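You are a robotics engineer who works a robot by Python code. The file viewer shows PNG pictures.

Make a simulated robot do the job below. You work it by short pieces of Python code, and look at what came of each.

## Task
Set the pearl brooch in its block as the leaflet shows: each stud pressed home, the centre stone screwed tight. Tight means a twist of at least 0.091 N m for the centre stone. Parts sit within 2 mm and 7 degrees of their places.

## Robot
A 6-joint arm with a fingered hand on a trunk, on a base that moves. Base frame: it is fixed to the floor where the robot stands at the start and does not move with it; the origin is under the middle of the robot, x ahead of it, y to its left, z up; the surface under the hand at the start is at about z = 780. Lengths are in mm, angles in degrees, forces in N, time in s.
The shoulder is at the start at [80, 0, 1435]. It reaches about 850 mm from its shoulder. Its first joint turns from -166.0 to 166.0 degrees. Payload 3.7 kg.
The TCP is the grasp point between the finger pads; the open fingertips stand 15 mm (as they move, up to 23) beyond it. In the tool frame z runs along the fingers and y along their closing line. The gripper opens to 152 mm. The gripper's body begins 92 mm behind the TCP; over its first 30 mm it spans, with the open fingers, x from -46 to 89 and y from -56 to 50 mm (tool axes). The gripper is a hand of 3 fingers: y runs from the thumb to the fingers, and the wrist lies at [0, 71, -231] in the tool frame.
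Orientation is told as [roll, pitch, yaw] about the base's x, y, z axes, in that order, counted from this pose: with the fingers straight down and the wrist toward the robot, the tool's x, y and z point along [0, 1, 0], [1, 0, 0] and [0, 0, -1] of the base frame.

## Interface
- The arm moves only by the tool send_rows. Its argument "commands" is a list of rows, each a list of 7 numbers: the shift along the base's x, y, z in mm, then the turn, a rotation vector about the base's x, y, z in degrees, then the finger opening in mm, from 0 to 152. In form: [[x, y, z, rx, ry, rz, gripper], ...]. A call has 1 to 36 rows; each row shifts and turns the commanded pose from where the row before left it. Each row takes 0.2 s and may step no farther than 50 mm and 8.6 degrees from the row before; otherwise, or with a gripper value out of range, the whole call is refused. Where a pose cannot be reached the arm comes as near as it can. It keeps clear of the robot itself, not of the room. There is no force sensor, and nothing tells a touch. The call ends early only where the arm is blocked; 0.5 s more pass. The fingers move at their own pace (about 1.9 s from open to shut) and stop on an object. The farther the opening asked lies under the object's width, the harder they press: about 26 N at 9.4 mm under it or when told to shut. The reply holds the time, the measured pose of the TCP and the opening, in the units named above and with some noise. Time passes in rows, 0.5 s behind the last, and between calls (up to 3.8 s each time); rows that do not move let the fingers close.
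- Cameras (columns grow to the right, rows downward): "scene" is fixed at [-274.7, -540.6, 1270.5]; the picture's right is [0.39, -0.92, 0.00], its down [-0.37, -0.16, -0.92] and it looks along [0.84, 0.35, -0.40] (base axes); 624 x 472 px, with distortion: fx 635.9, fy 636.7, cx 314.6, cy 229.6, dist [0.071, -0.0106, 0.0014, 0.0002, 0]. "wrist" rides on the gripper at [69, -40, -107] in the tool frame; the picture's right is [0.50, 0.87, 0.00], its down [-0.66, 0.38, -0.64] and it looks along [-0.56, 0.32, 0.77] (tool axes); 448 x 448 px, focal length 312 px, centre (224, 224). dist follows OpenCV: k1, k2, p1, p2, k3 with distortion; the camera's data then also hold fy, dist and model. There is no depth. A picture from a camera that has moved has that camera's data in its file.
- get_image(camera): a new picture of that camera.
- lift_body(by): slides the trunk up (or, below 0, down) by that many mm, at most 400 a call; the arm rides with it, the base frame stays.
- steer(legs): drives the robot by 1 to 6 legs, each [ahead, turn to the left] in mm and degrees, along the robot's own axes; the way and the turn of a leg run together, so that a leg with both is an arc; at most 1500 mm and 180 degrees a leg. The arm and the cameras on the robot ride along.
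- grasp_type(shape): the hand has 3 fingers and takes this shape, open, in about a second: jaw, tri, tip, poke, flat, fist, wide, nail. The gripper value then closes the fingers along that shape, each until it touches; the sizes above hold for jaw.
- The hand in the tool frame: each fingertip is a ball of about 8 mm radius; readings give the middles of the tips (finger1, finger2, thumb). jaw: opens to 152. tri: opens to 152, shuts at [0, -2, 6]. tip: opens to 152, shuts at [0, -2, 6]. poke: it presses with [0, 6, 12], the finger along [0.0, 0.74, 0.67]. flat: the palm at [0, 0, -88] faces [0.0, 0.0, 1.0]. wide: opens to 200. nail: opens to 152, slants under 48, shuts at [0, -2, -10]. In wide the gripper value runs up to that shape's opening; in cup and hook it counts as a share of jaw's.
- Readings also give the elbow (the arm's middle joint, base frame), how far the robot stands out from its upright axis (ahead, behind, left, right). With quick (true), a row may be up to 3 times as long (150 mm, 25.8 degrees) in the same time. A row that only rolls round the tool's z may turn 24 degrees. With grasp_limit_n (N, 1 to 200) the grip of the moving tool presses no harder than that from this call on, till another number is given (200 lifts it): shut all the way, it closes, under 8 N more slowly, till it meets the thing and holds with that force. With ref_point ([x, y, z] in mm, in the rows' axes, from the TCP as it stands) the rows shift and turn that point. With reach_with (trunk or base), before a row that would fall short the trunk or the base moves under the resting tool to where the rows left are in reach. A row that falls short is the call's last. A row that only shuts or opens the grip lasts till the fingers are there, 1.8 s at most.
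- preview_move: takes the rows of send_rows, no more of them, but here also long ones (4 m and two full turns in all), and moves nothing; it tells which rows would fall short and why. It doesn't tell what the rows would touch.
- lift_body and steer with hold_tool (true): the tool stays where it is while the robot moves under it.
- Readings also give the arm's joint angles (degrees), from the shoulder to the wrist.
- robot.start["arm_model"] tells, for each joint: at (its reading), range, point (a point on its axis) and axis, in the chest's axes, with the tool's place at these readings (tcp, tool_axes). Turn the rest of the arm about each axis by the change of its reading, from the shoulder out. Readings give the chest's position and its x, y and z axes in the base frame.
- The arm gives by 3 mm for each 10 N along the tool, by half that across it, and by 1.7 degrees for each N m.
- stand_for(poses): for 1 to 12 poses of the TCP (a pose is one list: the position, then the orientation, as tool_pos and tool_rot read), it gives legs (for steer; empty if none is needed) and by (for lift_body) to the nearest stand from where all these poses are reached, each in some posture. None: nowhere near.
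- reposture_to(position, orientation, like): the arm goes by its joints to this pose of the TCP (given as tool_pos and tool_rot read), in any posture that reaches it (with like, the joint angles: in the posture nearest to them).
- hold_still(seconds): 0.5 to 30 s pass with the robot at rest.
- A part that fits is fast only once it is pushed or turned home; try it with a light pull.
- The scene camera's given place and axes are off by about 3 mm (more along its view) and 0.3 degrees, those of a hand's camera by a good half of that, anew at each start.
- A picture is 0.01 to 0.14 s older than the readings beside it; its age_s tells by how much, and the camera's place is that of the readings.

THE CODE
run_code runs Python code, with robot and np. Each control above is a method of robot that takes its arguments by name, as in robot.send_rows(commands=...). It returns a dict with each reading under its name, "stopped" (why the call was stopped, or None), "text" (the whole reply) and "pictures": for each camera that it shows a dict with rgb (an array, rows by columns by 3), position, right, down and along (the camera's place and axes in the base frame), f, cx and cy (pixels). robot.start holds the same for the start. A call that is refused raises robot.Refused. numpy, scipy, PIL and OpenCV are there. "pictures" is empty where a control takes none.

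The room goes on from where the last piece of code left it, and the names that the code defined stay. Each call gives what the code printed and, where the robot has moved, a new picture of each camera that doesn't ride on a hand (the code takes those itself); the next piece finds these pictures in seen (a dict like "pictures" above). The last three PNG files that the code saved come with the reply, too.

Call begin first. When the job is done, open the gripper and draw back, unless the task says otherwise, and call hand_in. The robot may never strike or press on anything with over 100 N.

Request:
begin()

```text
The code runs in /workdir/runs/start0.
time_s: 0.0
tool_pos: [530.6, -281.2, 1085.0]
tool_rot: [0.0, 0.1, 0.0]
opening: 151.9
shape: jaw
fingertips: [[73.6, 43.1, 6.0], [-72.8, 42.2, 5.7], [-0.2, -84.7, 6.2]]
joint angles: [28.2, 77.6, 0.0, 2.3, -19.6, -115.1, -30.9]
elbow: [379.9, -161.3, 1398.6]
trunk travel left (down, up): [-795.0, 45.0]
robot x, y, heading: [1.0, -0.7, -0.0]
stands out: [663.0, 268.0, 304.0, 365.0]
chest position: [0.7, -1.3, 1435.0]
chest axes: [[1.0, 0.0, 0.0], [0.0, 1.0, 0.0001], [0.0, -0.0001, 1.0]]
at 0 s; pictures: scene
```

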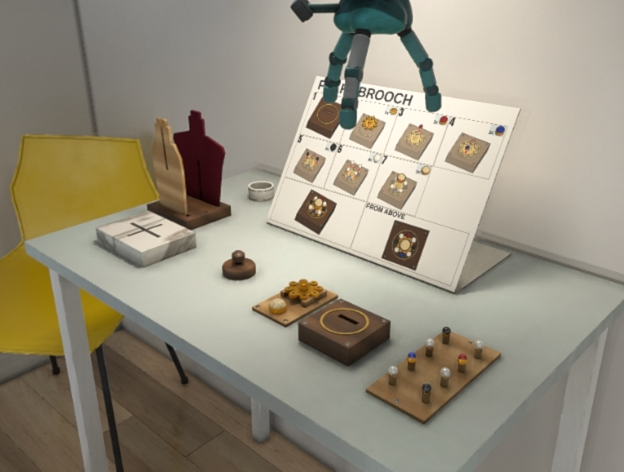

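```python
import json
from PIL import Image
def save(p,name,scale=1,crop=None):
    im=Image.fromarray(np.asarray(p['rgb']).astype(np.uint8))
    if crop: im=im.crop(crop)
    if scale!=1: im=im.resize((int(im.width*scale),int(im.height*scale)),Image.LANCZOS)
    im.save(name)
print({k:v for k,v in robot.start.items() if k not in('pictures','text')})
r=robot.get_image(camera='wrist')
print(r.keys())
w=r['pictures']['wrist']
print({k:v for k,v in w.items() if k!='rgb'})
save(w,'w.png',2)
s=robot.get_image(camera='scene')['pictures']['scene']
print({k:v for k,v in s.items() if k!='rgb'})
save(s,'s1.png',4,(260,60,540,300))
save(s,'s2.png',4,(210,240,520,430))
```

```text
{'stopped': None, 'time_s': 0.0, 'tool_pos': [530.6, -281.2, 1085.0], 'tool_rot': [0.0, 0.1, 0.0], 'opening': 151.9, 'shape': 'jaw', 'fingertips': [[73.6, 43.1, 6.0], [-72.8, 42.2, 5.7], [-0.2, -84.7, 6.2]], 'joint angles': [28.2, 77.6, 0.0, 2.3, -19.6, -115.1, -30.9], 'elbow': [379.9, -161.3, 1398.6], 'trunk travel left (down, up)': [-795.0, 45.0], 'robot x, y, heading': [1.0, -0.7, -0.0], 'stands out': [663.0, 268.0, 304.0, 365.0], 'chest position': [0.7, -1.3, 1435.0], 'chest axes': [[1.0, 0.0, 0.0], [0.0, 1.0, 0.0001], [0.0, -0.0001, 1.0]], 'arm_model': {'at': [28.22, 77.56, 0.0, 2.29, -19.61, -115.09, -30.92], 'range': [[-164.0, 164.0], [-66.0, 124.0], [0.0, 0.0], [2.0, 147.0], [-164.0, 164.0], [-115.0, 55.0], [-172.0, 172.0]], 'point': [[79.9, 0.2, 98.3], [79.9, 0.2, 0.1], [168.0, -47.1, -22.0], [380.3, -161.0, -39.2], [447.4, -197.1, -88.5], [601.8, -279.9, -119.8], [556.7, -279.9, -173.4]], 'axis': [[0.0, -0.0001, -1.0], [-0.4729, -0.8811, 0.0001], [0.0, 0.0, 0.0], [-0.4729, -0.8811, 0.0001], [0.8673, -0.4655, -0.1762], [-0.3934, -0.858, 0.3304], [-0.6439, 0.0006, -0.7651]], 'slides': [False, False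, False, False, False, False, False], 'tcp': [530.7, -279.8, -350.3], 'tool_axes': [[0.0002, 1.0, 0.0006], [1.0, -0.0002, -0.0015], [-0.0015, 0.0006, -1.0]]}}
dict_keys(['stopped', 'text', 'taken', 'pictures'])
{'position': array([ 491.3, -210.3, 1191.1]), 'right': array([ 8.663e-01,  4.995e-01, -6.000e-04]), 'down': array([ 0.3828, -0.6633,  0.643 ]), 'along': array([ 0.3209, -0.5573, -0.7659]), 'f': 312.4, 'cx': 224.0, 'cy': 224.0, 'age_s': 0.038}
{'position': array([-274.7, -540.6, 1270.5]), 'right': array([ 0.387 , -0.9221,  0.    ]), 'down': array([-0.372 , -0.1561, -0.915 ]), 'along': array([ 0.8437,  0.3541, -0.4034]), 'f': 635.9, 'cx': 314.6, 'cy': 229.6, 'fy': 636.7, 'dist': array([ 0.071 , -0.0106,  0.0014,  0.0002,  0.    ]), 'model': 'radial', 'age_s': 0.023}
at 0 s; pictures: w.png, s1.png, s2.png
```

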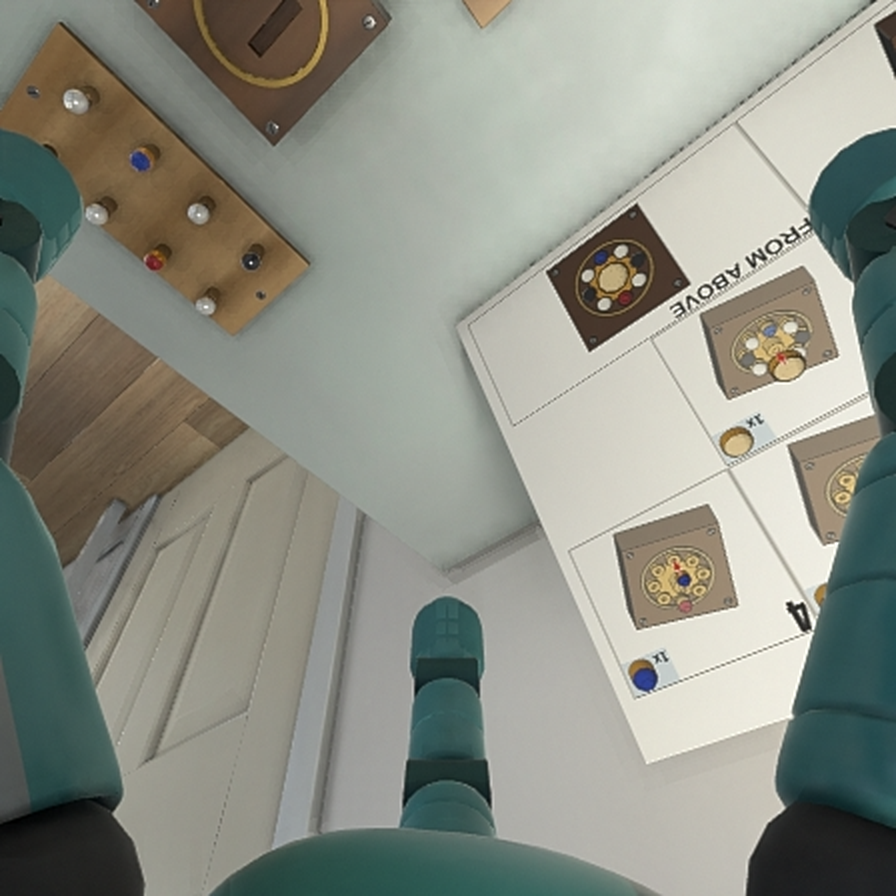

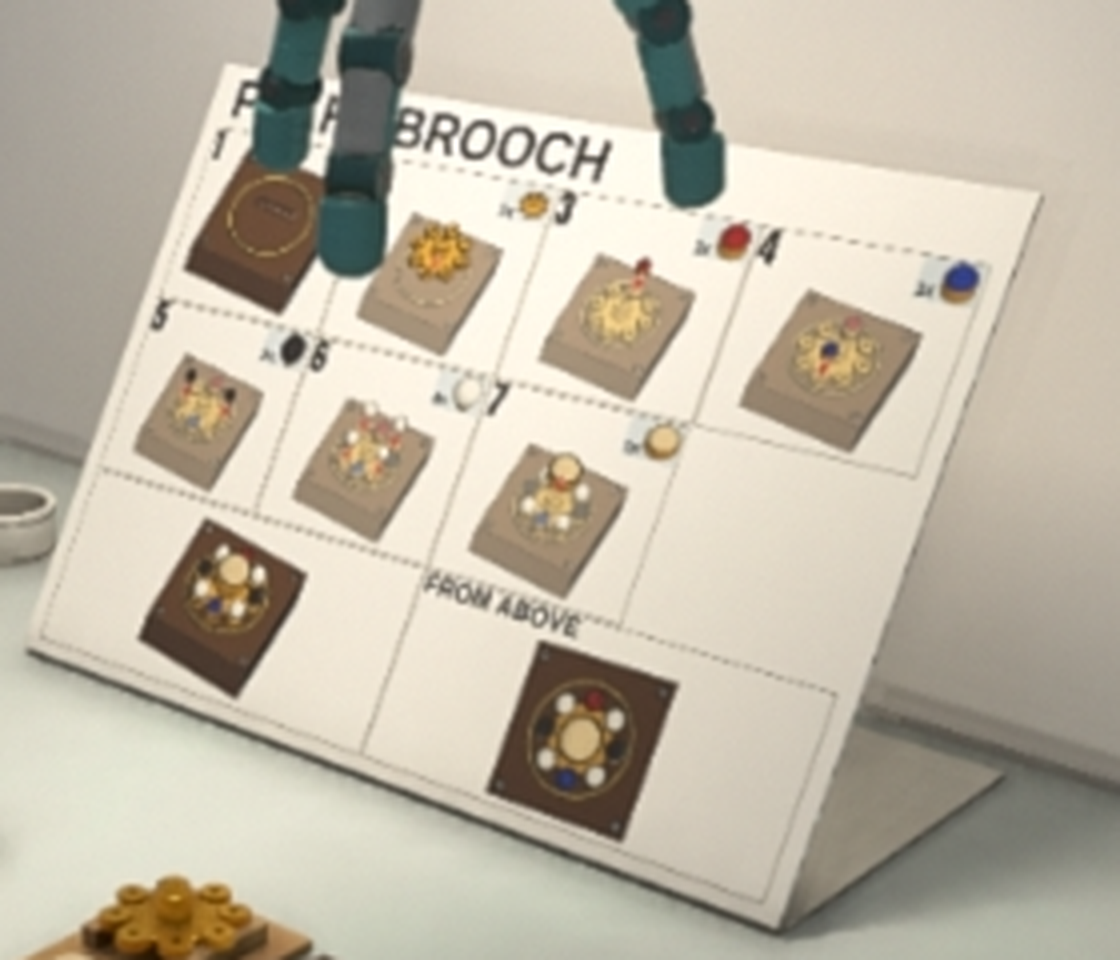

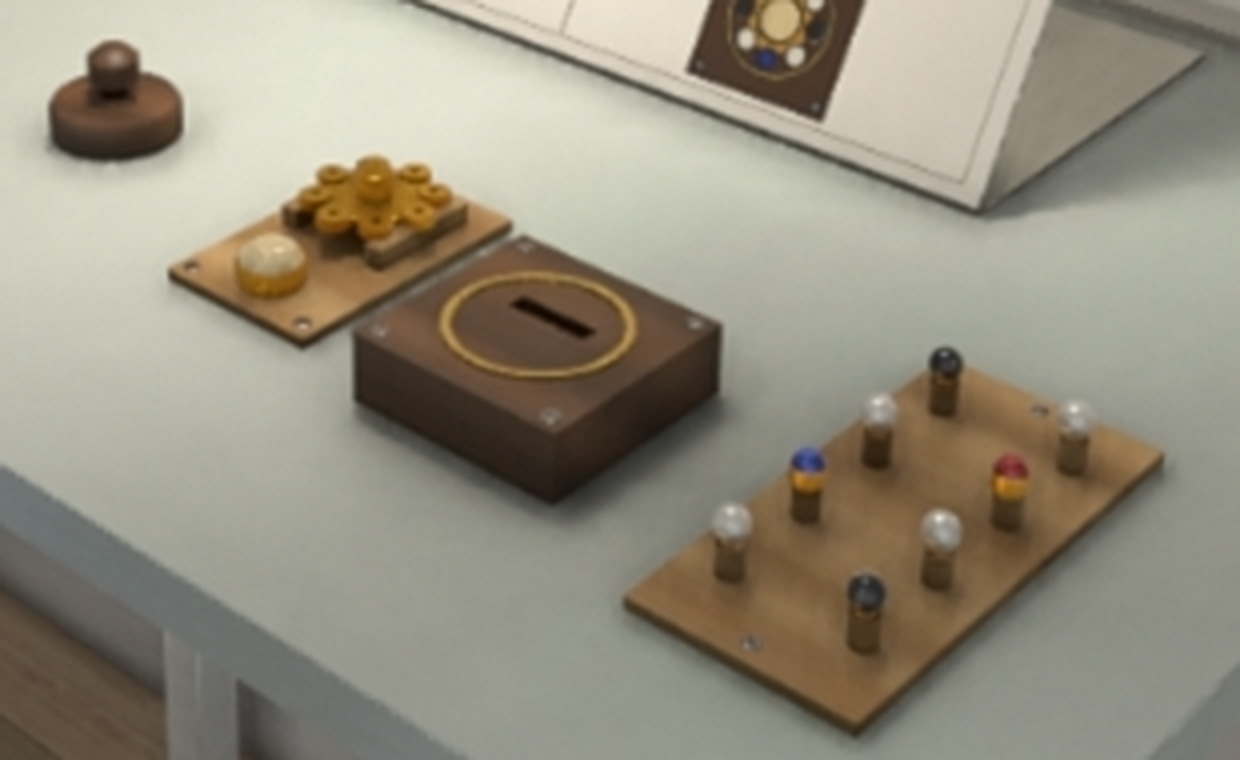

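```python
import cv2
from scipy.spatial.transform import Rotation as Rot
np.set_printoptions(precision=2,suppress=True,linewidth=150)
R0=np.array([[0,1,0],[1,0,0],[0,0,-1.]]).T
def rpy2R(r): return Rot.from_euler('xyz',r,degrees=True).as_matrix()@R0
def R2rpy(R): return Rot.from_matrix(R@R0.T).as_euler('xyz',degrees=True)
def camK(p):
    return np.array([[p['f'],0,p['cx']],[0,p.get('fy',p['f']),p['cy']],[0,0,1.]]), np.array(p.get('dist',np.zeros(5)),float)
def camR(p):
    M=np.array([p['right'],p['down'],p['along']],float).T
    u,_,vt=np.linalg.svd(M); return u@vt
def ray(p,u,v):
    K,d=camK(p)
    x=cv2.undistortPoints(np.array([[[u,v]]],float),K,d)[0,0]
    r=camR(p)@np.array([x[0],x[1],1]); return np.array(p['position'],float),r/np.linalg.norm(r)
def onz(p,u,v,z):
    o,r=ray(p,u,v); return o+r*(z-o[2])/r[2]
def proj(p,X):
    X=np.atleast_2d(np.array(X,float)); K,d=camK(p)
    Xc=(X-np.array(p['position']))@camR(p)
    return cv2.projectPoints(Xc,np.zeros(3),np.zeros(3),K,d)[0][:,0]
def tri(obs):
    A=np.zeros((3,3));b=np.zeros(3);L=[]
    for p,u,v in obs:
        o,r=ray(p,u,v);M=np.eye(3)-np.outer(r,r);A+=M;b+=M@o;L.append((M,o))
    X=np.linalg.solve(A,b); return X,[round(float(np.linalg.norm(M@(X-o))),2) for M,o in L]
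S0=s;W0=w
def sc(u,v): return 210+u/4,240+v/4
for n,(u,v) in dict(blk_near=(555,500),blk_l=(355,403),blk_r=(720,392),rack1=(625,607),rack2=(857,737),rack3=(1165,465),tray1=(170,277),tray2=(302,348),tray3=(513,228),leafR=(980,210),pusher=(116,135)).items():
    print(n,onz(s,*sc(u,v),780))
print('leafL',onz(s,266,223,780))
print(tri([(s,*sc(722,322)),(w,275/2,145/2)]))
print(tri([(s,*sc(1165,457)),(w,234/2,335/2)]))
print(tri([(s,*sc(807,462)),(w,141/2,160/2)]))
print(tri([(s,*sc(1010,467)),(w,154/2,261/2)]))
print(tri([(s,260+1043/4,60+193/4),(w,646/2,763/2)]))
print(tri([(s,260+780/4,60+930/4),(w,457/2,325/2)]))
```

```text
blk_near [ 370.6  -317.41  780.  ]
blk_l [ 395.94 -235.63  780.  ]
blk_r [ 450.91 -348.57  780.  ]
rack1 [ 328.39 -355.12  780.  ]
rack2 [ 300.   -432.94  780.  ]
rack3 [ 467.43 -494.19  780.  ]
tray1 [ 445.09 -138.35  780.  ]
tray2 [ 420.13 -204.25  780.  ]
tray3 [ 528.27 -243.1   780.  ]
leafR [ 612.38 -405.29  780.  ]
pusher [536.62 -64.8  780.  ]
leafL [743.84  -9.95 780.  ]
(array([ 454.3 , -345.68,  804.89]), [1.41, 1.41])
(array([ 470.39, -493.5 ,  780.91]), [0.22, 0.22])
(array([ 388.88, -392.96,  803.11]), [1.09, 1.09])
(array([ 410.21, -451.71,  803.65]), [1.18, 1.18])
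(array([ 753.66, -454.28, 1043.13]), [0.89, 0.89])
(array([ 610.67, -404.6 ,  780.16]), [1.13, 1.13])
at 0 s; pictures: none, as the robot has not moved
```

```python
class St: pass
st=St(); st.pos=np.array(robot.start['tool_pos']); st.R=rpy2R(robot.start['tool_rot']); st.grip=152; st.last=robot.start
def mkrows(pos,R,grip,step=30,astep=7,n=None,p0=None,Ra=None):
    p0=st.pos if p0 is None else p0; Ra=st.R if Ra is None else Ra
    d=np.array(pos,float)-p0; rv=Rot.from_matrix(R@Ra.T).as_rotvec(degrees=True)
    if n is None: n=max(1,int(np.ceil(max(np.linalg.norm(d)/step,np.linalg.norm(rv)/astep))))
    return [[*map(float,d/n),*map(float,rv/n),float(grip)] for i in range(n)]
def show(r):
    print('t',r['time_s'],'pos',r['tool_pos'],'rot',r['tool_rot'],'open',r['opening'],'stop',r['stopped'],'J',r['joint angles'])
def send(rows,quiet=False,**kw):
    for i in range(0,len(rows),36):
        ch=rows[i:i+36]
        r=robot.send_rows(commands=ch,**kw)
        st.last=r
        for row in ch:
            st.pos=st.pos+np.array(row[:3]); st.R=Rot.from_rotvec(row[3:6],degrees=True).as_matrix()@st.R; st.grip=row[6]
        if r['stopped']:
            print('STOPPED',r['text']); st.pos=np.array(r['tool_pos']); st.R=rpy2R(r['tool_rot']); break
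    if not quiet: show(r)
    return r
def go(pos=None,rot=None,grip=None,step=30,astep=7,n=None,quiet=False,**kw):
    pos=st.pos if pos is None else pos
    R=st.R if rot is None else (rpy2R(rot) if np.ndim(rot)==1 else rot)
    grip=st.grip if grip is None else grip
    return send(mkrows(pos,R,grip,step,astep,n),quiet=quiet,**kw)
def prev(pos,rot):
    R=rpy2R(rot) if np.ndim(rot)==1 else rot
    r=robot.preview_move(commands=mkrows(pos,R,st.grip,45,8)); print(r['text'])
def wrist(): return robot.get_image(camera='wrist')['pictures']['wrist']
def scene(): return robot.get_image(camera='scene')['pictures']['scene']
for pos,rot in [([530,-281,1000],[0,0,40]),([550,-281,1000],[0,-20,40]),([560,-200,980],[15,-15,40]),([423,-292,900],[0,0,0]),([423,-292,900],[0,0,90]),([423,-292,900],[0,0,-90]),([423,-292,900],[0,0,170]),([423,-292,900],[0,0,-170])]:
    print(pos,rot); prev(pos,rot)
```

```text
[530, -281, 1000] [0, 0, 40]
would fall short: row 3, 6 (row 3: joint 3 at its end (1 is at the shoulder); short by 7.0 mm and 3.0 degrees; another posture of the arm reaches the last pose; with reach_with the robot looks for a place from which the rows are in reach)
fingertips at the last pose, as now bent (base frame): [[515.0, -197.0, 994.0], [609.0, -309.0, 993.0], [466.0, -334.0, 993.0]]
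[550, -281, 1000] [0, -20, 40]
would fall short: row 1, 2, 3, 4, 5, 6 (row 1: joint 3 at its end (1 is at the shoulder); short by 6.0 mm and 4.0 degrees; another posture of the arm reaches the last pose; with reach_with the robot looks for a place from which the rows are in reach)
fingertips at the last pose, as now bent (base frame): [[535.0, -197.0, 1008.0], [629.0, -309.0, 1008.0], [491.0, -329.0, 965.0]]
[560, -200, 980] [15, -15, 40]
would fall short: row 5, 6 (row 5: the arm is stretched; short by 23.0 mm and 8.0 degrees; the last pose is in reach with the trunk moved by -50.0 mm; with reach_with the robot looks for a place from which the rows are in reach)
fingertips at the last pose, as now bent (base frame): [[542.0, -120.0, 1003.0], [640.0, -222.0, 967.0], [498.0, -249.0, 952.0]]
[423, -292, 900] [0, 0, 0]
would fall short: row 1, 2, 3, 4 (row 1: joint 3, 5 at its end (1 is at the shoulder); short by 32.0 mm and 0.0 degrees; another posture of the arm reaches the last pose; with reach_with the robot looks for a place from which the rows are in reach)
fingertips at the last pose, as now bent (base frame): [[465.0, -218.0, 894.0], [465.0, -364.0, 894.0], [339.0, -291.0, 894.0]]
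[423, -292, 900] [0, 0, 90]
would fall short: row 1, 2, 3, 4, 5, 6, 7, 8, 9, 10, 11, 12 (row 1: joint 3, 5 at its end (1 is at the shoulder); short by 13.0 mm and 6.0 degrees; another posture of the arm reaches the last pose; with reach_with the robot looks for a place from which the rows are in reach)
fingertips at the last pose, as now bent (base frame): [[350.0, -249.0, 894.0], [496.0, -249.0, 894.0], [423.0, -375.0, 894.0]]
[423, -292, 900] [0, 0, -90]
would fall short: row 6, 8, 10, 12 (row 6: joint 3 at its end (1 is at the shoulder); short by 18.0 mm and 8.0 degrees; another posture of the arm reaches the last pose; with reach_with the robot looks for a place from which the rows are in reach)
fingertips at the last pose, as now bent (base frame): [[496.0, -333.0, 894.0], [350.0, -333.0, 894.0], [423.0, -207.0, 894.0]]
[423, -292, 900] [0, 0, 170]
would fall short: row 1, 2, 3, 4, 5, 6, 7, 8, 9, 10, 11, 12, 13, 14, 15, 16, 17, 18, 19, 20, 21, 22 (row 1: joint 3, 5 at its end (1 is at the shoulder); short by 6.0 mm and 4.0 degrees; another posture of the arm reaches the last pose; with reach_with the robot looks for a place from which the rows are in reach)
fingertips at the last pose, as now bent (base frame): [[369.0, -356.0, 894.0], [394.0, -212.0, 894.0], [506.0, -305.0, 894.0]]
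[423, -292, 900] [0, 0, -170]
would fall short: row 1, 2, 3, 4, 5, 6, 7, 8, 9, 10, 11, 15, 17, 19, 21, 22 (row 1: joint 3, 5 at its end (1 is at the shoulder); short by 9.0 mm and 6.0 degrees; another posture of the arm reaches the last pose; with reach_with the robot looks for a place from which the rows are in reach)
fingertips at the last pose, as now bent (base frame): [[394.0, -370.0, 894.0], [369.0, -226.0, 894.0], [506.0, -276.0, 894.0]]
at 0 s; pictures: scene
```

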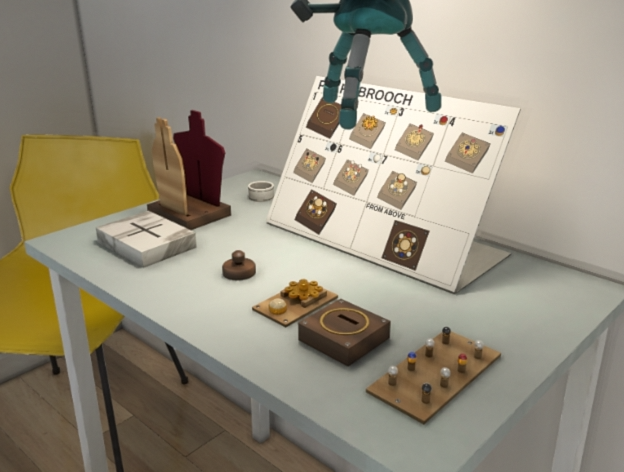

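```python
from scipy.optimize import least_squares
AM=robot.start['arm_model']
q0=np.array(AM['at']);PT=np.array(AM['point']);AX=np.array(AM['axis']);RG=np.array(AM['range'])
IDX=[0,1,3,4,5,6]
def rod(a,t):
    a=a/np.linalg.norm(a);K=np.array([[0,-a[2],a[1]],[a[2],0,-a[0]],[-a[1],a[0],0]]);return np.eye(3)+np.sin(t)*K+(1-np.cos(t))*K@K
def fk(q,pts=False):
    R=np.eye(3);t=np.zeros(3);P=[]
    for i in IDX:
        P.append(R@PT[i]+t)
        Ri=rod(AX[i],np.radians(q[i]-q0[i])); ti=PT[i]-Ri@PT[i]
        t=R@ti+t;R=R@Ri
    p=R@np.array(AM['tcp'])+t; Rt=R@np.array(AM['tool_axes']).T
    return (p,Rt,P) if pts else (p,Rt)
def ik(pos,R,chest,qi,yawc=0):
    Rc=rod(np.array([0,0,1.]),np.radians(yawc))
    tp=Rc.T@(np.array(pos)-np.array(chest)); Rl=Rc.T@R
    def f(x):
        q=np.zeros(7);q[IDX]=x;p,Rt=fk(q)
        return np.r_[p-tp,Rot.from_matrix(Rt@Rl.T).as_rotvec()*200]
    x0=np.clip(np.array(qi,float)[IDX],RG[IDX,0]+.01,RG[IDX,1]-.01)
    s=least_squares(f,x0,bounds=(RG[IDX,0],RG[IDX,1]),max_nfev=60)
    q=np.zeros(7);q[IDX]=s.x;return q,np.linalg.norm(s.fun)
rng=np.random.default_rng(0)
def allik(pos,R,chest,n=14):
    out=[]
    for k in range(n):
        q,e=ik(pos,R,chest,rng.uniform(RG[:,0],RG[:,1]+1e-9))
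        if e<1 and not any(np.abs(q-o).max()<3 for o in out): out.append(q)
    return out
for h in [1335,1235,1135]:
    for yaw in [-180,-90,0,90]:
        print(h,yaw,[np.round(q).astype(int).tolist() for q in allik([423,-292,830],rpy2R([0,0,yaw]),[0,0,h],8)])
```

```text
1335 -180 []
1335 -90 []
1335 0 []
1335 90 [[33, 19, 0, 86, -33, -82, -125]]
1235 -180 [[47, 23, 0, 103, 28, -95, 144]]
1235 -90 []
1235 0 []
1235 90 [[33, 25, 0, 100, -33, -99, -136]]
1135 -180 [[47, 33, 0, 111, 30, -111, 153]]
1135 -90 []
1135 0 []
1135 90 [[33, 34, 0, 108, -36, -114, -146]]
at 0 s; pictures: none, as the robot has not moved
```

```python
def yawrange(pos,h,y0=140,cx=0,cy=0):
    sols=allik(pos,rpy2R([0,0,y0]),[cx,cy,h],5)
    res=[]
    for qs in sols:
        lim=[]
        for sg in(-1,1):
            q=qs;y=y0
            while abs(y-y0)<200:
                qn,e=ik(pos,rpy2R([0,0,y+sg*10]),[cx,cy,h],q)
                if e>1: break
                q=qn;y+=sg*10
            lim.append((y,np.round(q).astype(int).tolist()))
        res.append((np.round(qs).astype(int).tolist(),lim))
    return res
for h in [1480,1435,1385,1335,1285]:
    print(h,yawrange([423,-292,830],h))
```

```text
1480 []
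1435 []
1385 []
1335 []
1285 []
at 0 s; pictures: none, as the robot has not moved
```

```python
print(fk(q0))
for h in [1435,1385,1335,1285,1235]:
    for yaw in [60,90,120,150,180,210,240]:
        best=None
        for qi in ([33,19,0,86,-33,-82,-125],[47,23,0,103,28,-95,144],[40,20,0,80,0,-70,0]):
            q,e=ik([423,-292,830],rpy2R([0,0,yaw]),[0,0,h],qi)
            if best is None or e<best[1]: best=(q,e)
        print(h,yaw,np.round(best[0]),round(best[1],1))
```

```text
(array([ 530.7, -279.8, -350.3]), array([[ 0.,  1., -0.],
       [ 1., -0.,  0.],
       [ 0., -0., -1.]]))
1435 60 [ 31.  29.   0.  48. -41. -79. -83.] 0.0
1435 90 [  33.   21.    0.   62.  -37.  -64. -112.] 0.0
1435 120 [  37.   16.    0.   70.  -19.  -49. -149.] 0.0
1435 150 [ 42.  15.   0.  71.  11. -47. 163.] 0.0
1435 180 [ 47.  19.   0.  65.  33. -59. 122.] 0.0
1435 210 [ 49.  26.   0.  53.  41. -75.  91.] 0.0
1435 240 [ 49.  38.   0.  31.  38. -86.  62.] 0.0
1385 60 [ 31.  26.   0.  64. -40. -89. -91.] 0.0
1385 90 [  33.   19.    0.   76.  -34.  -74. -119.] 0.0
1385 120 [  37.   15.    0.   82.  -17.  -60. -153.] 0.0
1385 150 [ 42.  14.   0.  83.   9. -58. 166.] 0.0
1385 180 [ 47.  17.   0.  78.  30. -69. 129.] 0.0
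1385 210 [ 49.  24.   0.  68.  39. -85. 100.] 0.0
1385 240 [ 49.  32.   0.  54.  38. -99.  73.] 0.0
1335 60 [ 31.  26.   0.  76. -40. -98. -98.] 0.0
1335 90 [  33.   19.    0.   86.  -33.  -82. -125.] 0.0
1335 120 [  37.   15.    0.   92.  -16.  -71. -157.] 0.0
1335 150 [ 42.  15.   0.  93.   8. -69. 167.] 0.0
1335 180 [ 47.  18.   0.  88.  29. -78. 134.] 0.0
1335 210 [ 49.  24.   0.  79.  39. -93. 106.] 0.0
1335 240 [  49.   31.    0.   67.   40. -108.   80.] 0.0
1285 60 [  31.   27.    0.   84.  -42. -105. -105.] 0.0
1285 90 [  33.   21.    0.   94.  -33.  -91. -131.] 0.0
1285 120 [  37.   18.    0.  100.  -15.  -80. -159.] 0.0
1285 150 [ 42.  17.   0. 101.   8. -79. 169.] 0.0
1285 180 [ 47.  20.   0.  96.  28. -87. 139.] 0.0
1285 210 [  49.   25.    0.   88.   40. -101.  113.] 0.0
1285 240 [  49.   32.    0.   76.   42. -115.   88.] 3.3
1235 60 [  31.   30.    0.   91.  -44. -112. -112.] 0.0
1235 90 [  33.   25.    0.  100.  -33.  -99. -136.] 0.0
1235 120 [  37.   21.    0.  106.  -15.  -90. -162.] 0.0
1235 150 [ 42.  21.   0. 107.   8. -88. 170.] 0.0
1235 180 [ 47.  23.   0. 103.  28. -95. 144.] 0.0
1235 210 [  49.   28.    0.   94.   42. -108.  119.] 0.0
1235 240 [  49.   32.    0.   83.   45. -115.   95.] 30.5
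at 0 s; pictures: none, as the robot has not moved
```

```python
CAMP=np.array([69,-40,-107.])
def chk(wps,q=None,chest=None,verbose=True):
    q=np.array(st.last['joint angles']) if q is None else q
    chest=st.last['chest position'] if chest is None else chest
    p,R=st.pos,st.R; worst=0
    for pos,rot in wps:
        Rn=rpy2R(rot) if np.ndim(rot)==1 else rot
        for row in mkrows(pos,Rn,0,40,8,p0=p,Ra=R):
            p=p+row[:3];R=Rot.from_rotvec(row[3:6],degrees=True).as_matrix()@R
            q,e=ik(p,R,chest,q,st.last['robot x, y, heading'][2]); worst=max(worst,e)
        if verbose: print(np.round(p),np.round(R2rpy(R)),'q',np.round(q),'worst',round(worst,1))
    return worst
def Rz(a): return rod(np.array([0,0,1.]),np.radians(a))
def tilt(az,a): # tilt the fingers toward azimuth az by a degrees
    return rod(np.array([np.sin(np.radians(az)),-np.cos(np.radians(az)),0]),np.radians(a))
Rv=tilt(-18,25)@rpy2R([0,0,45])
cam=np.array([530,-160,1020.])
pv=cam-Rv@CAMP
print(pv,R2rpy(Rv),Rv[:,2])
chk([([510,-250,1085],[0,-3,20]),([520,-200,1050],tilt(-18,10)@rpy2R([0,0,45])),(pv,Rv)])
chk([([510,-250,1085],[0,-3,20]),([520,-200,1050],tilt(-18,10)@rpy2R([0,0,45])),(pv,Rv)],chest=[0,0,1400])
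```

```text
[ 642.99 -192.17  956.68] [-22.56 -11.06  47.21] [ 0.4  -0.13 -0.91]
[ 510. -250. 1085.] [ 0. -3. 20.] q [  25.   77.    0.    2.  -27. -113.  -49.] worst 35.8
[ 520. -200. 1050.] [-9. -5. 45.] q [  16.   72.    0.    2.  -35. -102.  -57.] worst 70.5
[ 643. -192.  957.] [-23. -11.  47.] q [ 12.  64.   0.   2. -37. -73. -35.] worst 70.5
[ 510. -250. 1085.] [ 0. -3. 20.] q [  26.   80.    0.    2.  -28. -115.  -51.] worst 39.6
[ 520. -200. 1050.] [-9. -5. 45.] q [  17.   76.    0.    2.  -36. -106.  -60.] worst 75.6
[ 643. -192.  957.] [-23. -11.  47.] q [ 12.  67.   0.   2. -37. -78. -38.] worst 75.6
at 0 s; pictures: none, as the robot has not moved
```

```python
ch=np.array(st.last['chest position'])
tp=np.array([540,-200,1040.]);Rt=tilt(-18,25)@rpy2R([0,0,50])
sols=allik(tp,Rt,ch,10);print(sols)
qa=np.array(st.last['joint angles'])
for qs in sols:
    for t in np.linspace(0,1,7):
        p,R=fk(qa+(qs-qa)*t);print(np.round(p+ch),np.round(R2rpy(R)))
    print()
```

```text
[array([  15.51,   27.1 ,    0.  ,   95.87,  -40.15, -111.51,  -76.29])]
[ 532. -281. 1085.] [ 0.  0. -0.]
[ 562. -278. 1063.] [-2. -5.  9.]
[ 581. -269. 1046.] [-6. -8. 18.]
[ 588. -255. 1036.] [-10. -10.  27.]
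[ 584. -238. 1031.] [-14. -11.  36.]
[ 567. -219. 1032.] [-19. -11.  44.]
[ 540. -200. 1040.] [-23.  -9.  52.]
at 0 s; pictures: none, as the robot has not moved
```

```python
def sync(r):
    st.last=r; st.pos=np.array(r['tool_pos']); st.R=rpy2R(r['tool_rot']); show(r)
r=robot.reposture_to(position=tp.tolist(),orientation=R2rpy(Rt).tolist(),like=sols[0].tolist()); sync(r); print(r['text'])
w=wrist(); save(w,'w.png',2)
```

```text
t 3.1 pos [539.3, -198.5, 1039.6] rot [-23.6, -9.2, 51.9] open 151.9 stop None J [15.6, 27.1, 0.0, 95.9, -40.0, -111.3, -76.3]
time_s: 3.1
tool_pos: [539.3, -198.5, 1039.6]
tool_rot: [-23.6, -9.2, 51.9]
opening: 151.9
shape: jaw
fingertips: [[73.6, 43.1, 6.0], [-72.8, 42.2, 5.7], [-0.2, -84.7, 6.2]]
joint angles: [15.6, 27.1, 0.0, 95.9, -40.0, -111.3, -76.3]
elbow: [260.1, -50.8, 1147.9]
trunk travel left (down, up): [-795.0, 45.0]
robot x, y, heading: [1.0, -0.7, -0.0]
stands out: [630.0, 268.0, 304.0, 304.0]
chest position: [-0.0, 0.8, 1434.1]
chest axes: [[1.0, 0.0, 0.0], [0.0, 1.0, 0.0], [0.0, 0.0, 1.0]]
at 3 s; pictures: scene, w.png
```

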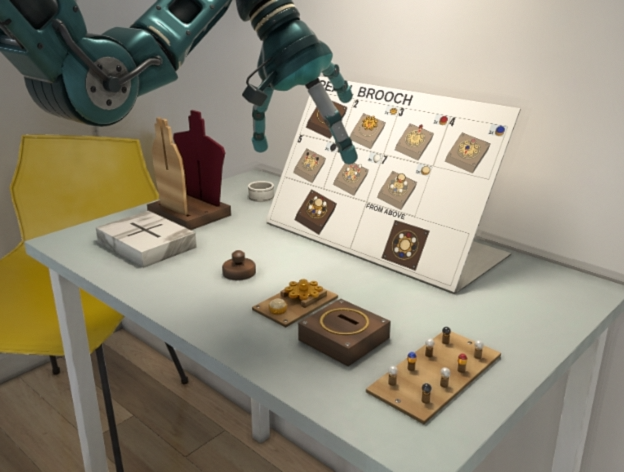

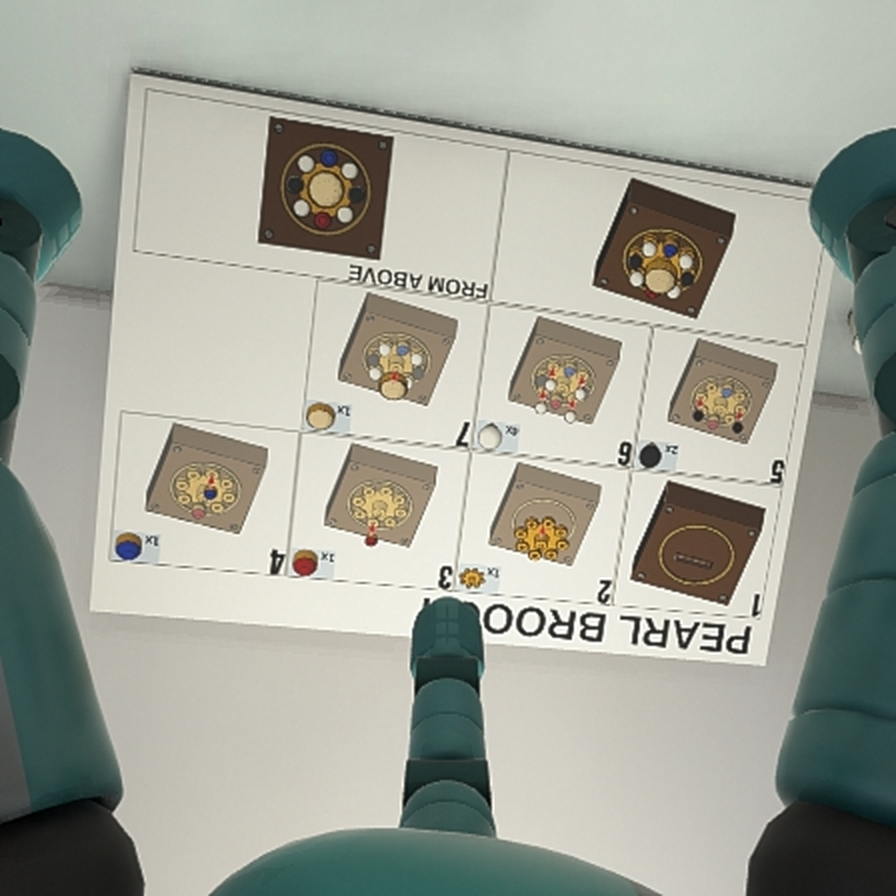

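```python
WL0=w
LO=np.array([611,-405,780.]);LU=np.array([0.319,0.948,0]);LV=np.array([143,-49,263.]);LV/=np.linalg.norm(LV);LN=np.cross(LV,LU);LN/=np.linalg.norm(LN);print(LN)
tips=np.array([[73,42,6],[-73,42,6],[0,-84,6.]])
def leafpose(u,v,dist):
    cam=LO+LU*u+LV*v+LN*dist
    p=cam-Rt@CAMP
    print('tipdist',((p+tips@Rt.T)-LO)@LN,'z',(p+tips@Rt.T)[:,2]);return p
P=[leafpose(290,215,215),leafpose(130,215,215),leafpose(130,140,215)]
chk([(p,Rt) for p in P])
```

```text
[-0.82  0.28  0.5 ]
tipdist [107.73  29.38  94.65] z [ 982.54 1039.75  991.2 ]
tipdist [107.73  29.38  94.65] z [ 982.54 1039.75  991.2 ]
tipdist [107.73  29.38  94.65] z [917.52 974.73 926.17]
[ 743. -131. 1010.] [-23.  -9.  52.] q [  5.  65.   0.  13. -38. -77. -39.] worst 28.9
[ 692. -282. 1010.] [-23.  -9.  52.] q [ 20.  65.   0.  13. -38. -70. -50.] worst 28.9
[ 656. -270.  945.] [-23.  -9.  52.] q [ 20.  58.   0.  13. -40. -67. -47.] worst 28.9
at 3 s; pictures: none, as the robot has not moved
```

```python
P=[leafpose(280,200,255),leafpose(140,200,240),leafpose(140,130,240)]
e=chk([(p,Rt) for p in P])
def rect(p,O,U,V,ur,vr,s=4):
    us=np.arange(ur[0],ur[1],np.sign(ur[1]-ur[0])/s);vs=np.arange(vr[0],vr[1],np.sign(vr[1]-vr[0])/s)
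    uu,vv=np.meshgrid(us,vs);X=np.array(O)+uu[...,None]*np.array(U)+vv[...,None]*np.array(V)
    Xc=(X.reshape(-1,3)-np.array(p['position']))@camR(p);K,d=camK(p)
    x=Xc[:,0]/Xc[:,2];y=Xc[:,1]/Xc[:,2];r2=x*x+y*y;k=1+d[0]*r2+d[1]*r2*r2
    xd=x*k+2*d[2]*x*y+d[3]*(r2+2*x*x);yd=y*k+d[2]*(r2+2*y*y)+2*d[3]*x*y
    mx=(K[0,0]*xd+K[0,2]).reshape(uu.shape).astype(np.float32);my=(K[1,1]*yd+K[1,2]).reshape(uu.shape).astype(np.float32)
    return cv2.remap(np.asarray(p['rgb']).astype(np.uint8),mx,my,cv2.INTER_CUBIC)
if e<1:
    LW=[]
    for i,p in enumerate(P):
        go(p,Rt); w=wrist(); LW.append(w)
    Image.fromarray(rect(LW[0],LO,LU,LV,(420,190),(300,90),5)).save('a.png')
    Image.fromarray(rect(LW[1],LO,LU,LV,(240,0),(300,90),5)).save('b.png')
    Image.fromarray(rect(LW[2],LO,LU,LV,(370,40),(190,0),4)).save('c.png')
```

```text
tipdist [147.73  69.38 134.65] z [ 989.47 1046.68  998.13]
tipdist [132.73  54.38 119.65] z [ 982.   1039.2   990.65]
tipdist [132.73  54.38 119.65] z [921.31 978.51 929.96]
[ 700. -127. 1017.] [-23.  -9.  52.] q [  4.  61.   0.  24. -37. -88. -43.] worst 0.0
[ 667. -264. 1009.] [-23.  -9.  52.] q [ 18.  58.   0.  27. -37. -80. -55.] worst 0.0
[ 634. -252.  949.] [-23.  -9.  52.] q [ 18.  47.   0.  37. -37. -79. -55.] worst 0.0
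t 5.1 pos [701.6, -130.4, 1017.4] rot [-23.4, -9.0, 51.8] open 151.9 stop None J [4.5, 64.6, 0.0, 14.7, -37.5, -83.7, -40.3]
t 6.7 pos [668.7, -264.4, 1008.0] rot [-23.3, -9.1, 51.8] open 151.9 stop None J [18.6, 60.1, 0.0, 22.6, -37.5, -77.9, -53.7]
t 7.8 pos [633.1, -250.8, 948.6] rot [-23.3, -9.0, 51.8] open 151.9 stop None J [18.2, 46.9, 0.0, 37.7, -37.3, -79.5, -54.5]
at 8 s; pictures: scene, a.png, b.png, c.png
```

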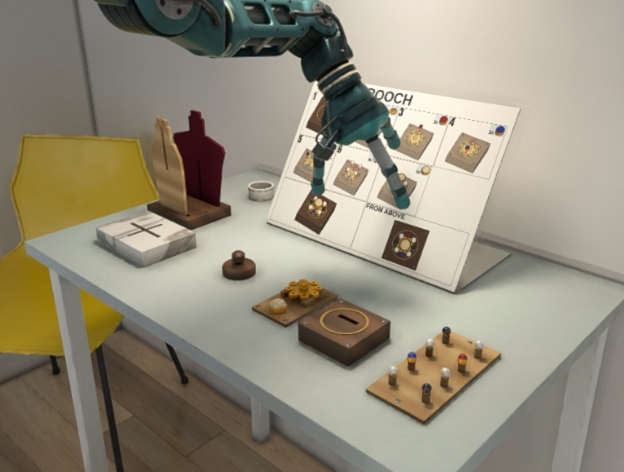

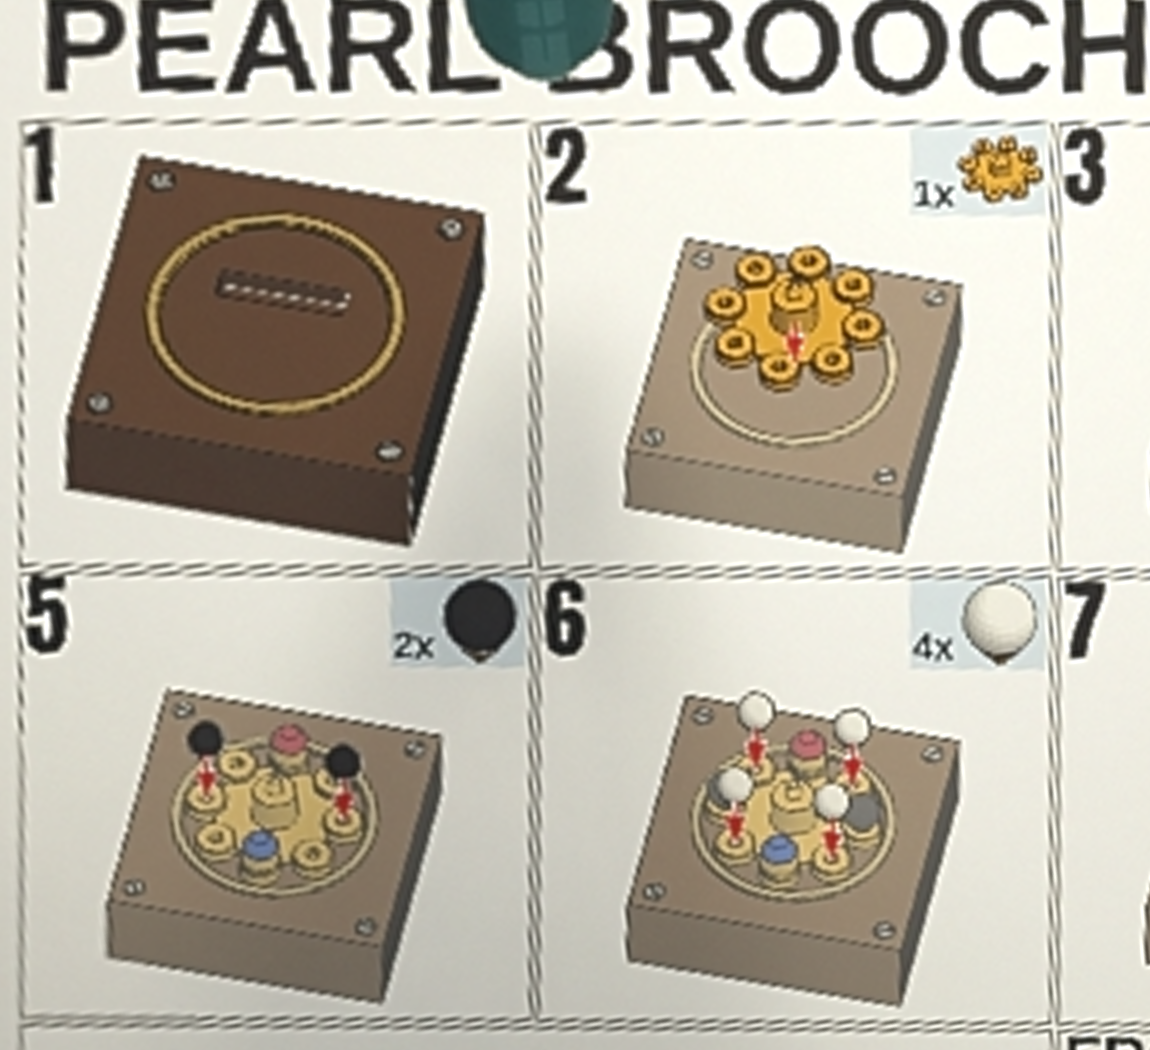

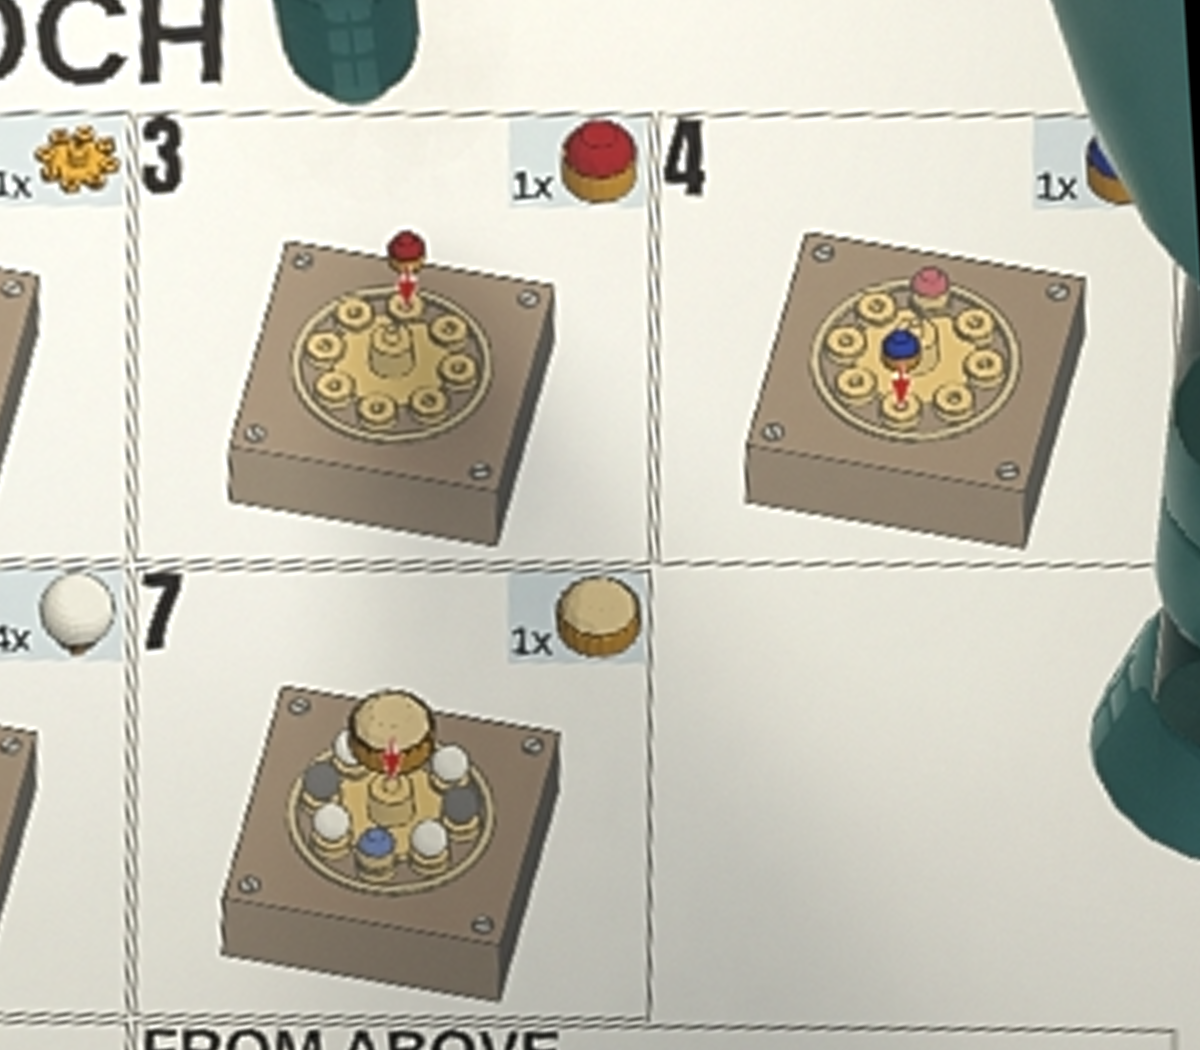

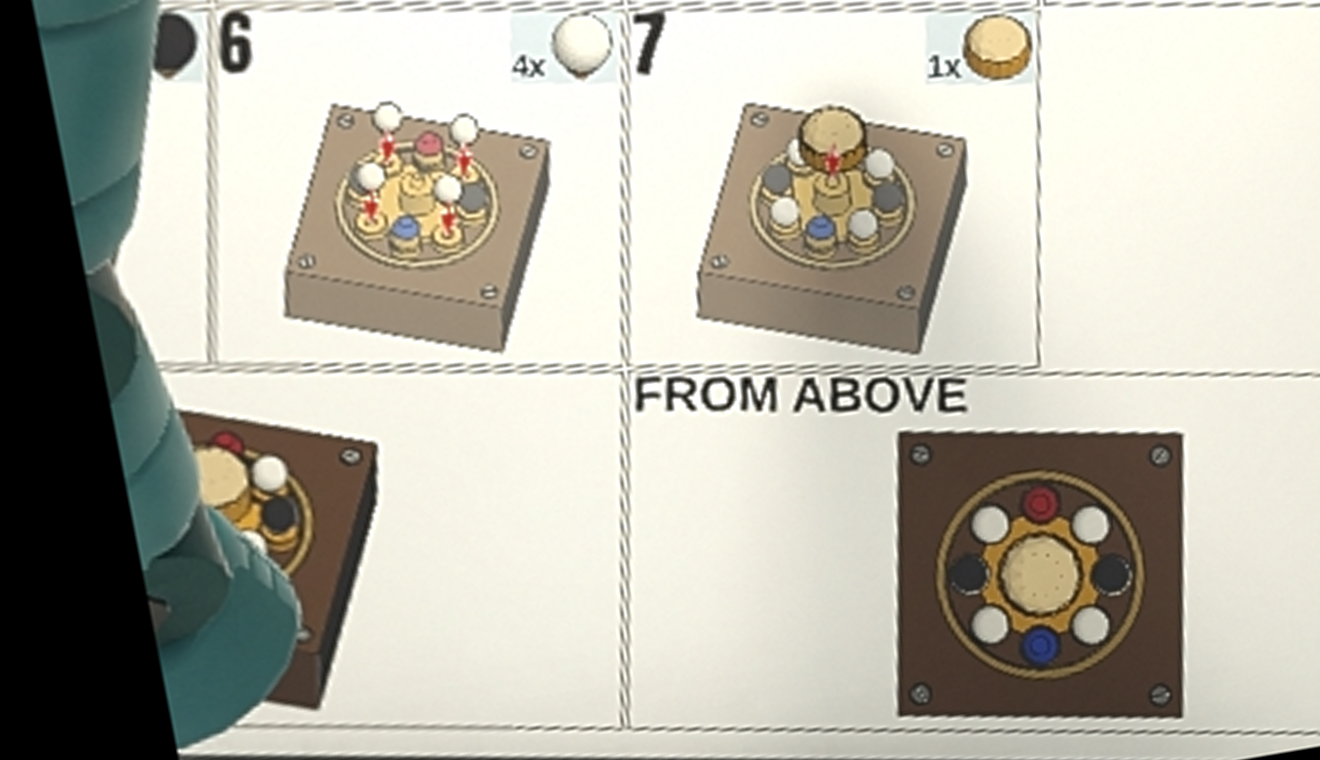

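```python
wp=[([540,-230,950],[0,0,70]),([520,-190,890],[0,0,70])]
if chk(wp)<1:
    for p,r in wp: go(p,r)
    V=[wrist()]; save(V[0],'a.png',2)
    go([450,-290,890]); V.append(wrist()); save(V[1],'b.png',2)
    go([410,-420,880]); V.append(wrist()); save(V[2],'c.png',2)
```

```text
[ 540. -230.  950.] [ 0.  0. 70.] q [ 19.  40.   0.  53. -40. -93. -91.] worst 0.0
[ 520. -190.  890.] [ 0.  0. 70.] q [ 15.  35.   0.  51. -40. -90. -83.] worst 0.0
t 9.3 pos [539.9, -229.5, 951.5] rot [0.3, 0.2, 70.0] open 151.9 stop None J [18.7, 40.8, 0.0, 52.6, -40.3, -93.7, -91.4]
t 10.3 pos [521.4, -188.5, 891.3] rot [0.3, 0.3, 69.9] open 151.9 stop None J [14.6, 34.9, 0.0, 50.8, -40.0, -90.4, -83.2]
t 11.9 pos [449.8, -289.8, 893.2] rot [0.3, 0.2, 70.0] open 151.9 stop None J [29.5, 28.1, 0.0, 63.1, -39.7, -85.1, -98.2]
t 13.4 pos [409.3, -424.1, 879.0] rot [0.3, 0.2, 70.0] open 151.9 stop None J [45.1, 43.3, 0.0, 31.4, -41.4, -62.5, -99.4]
at 13 s; pictures: scene, a.png, b.png, c.png
```

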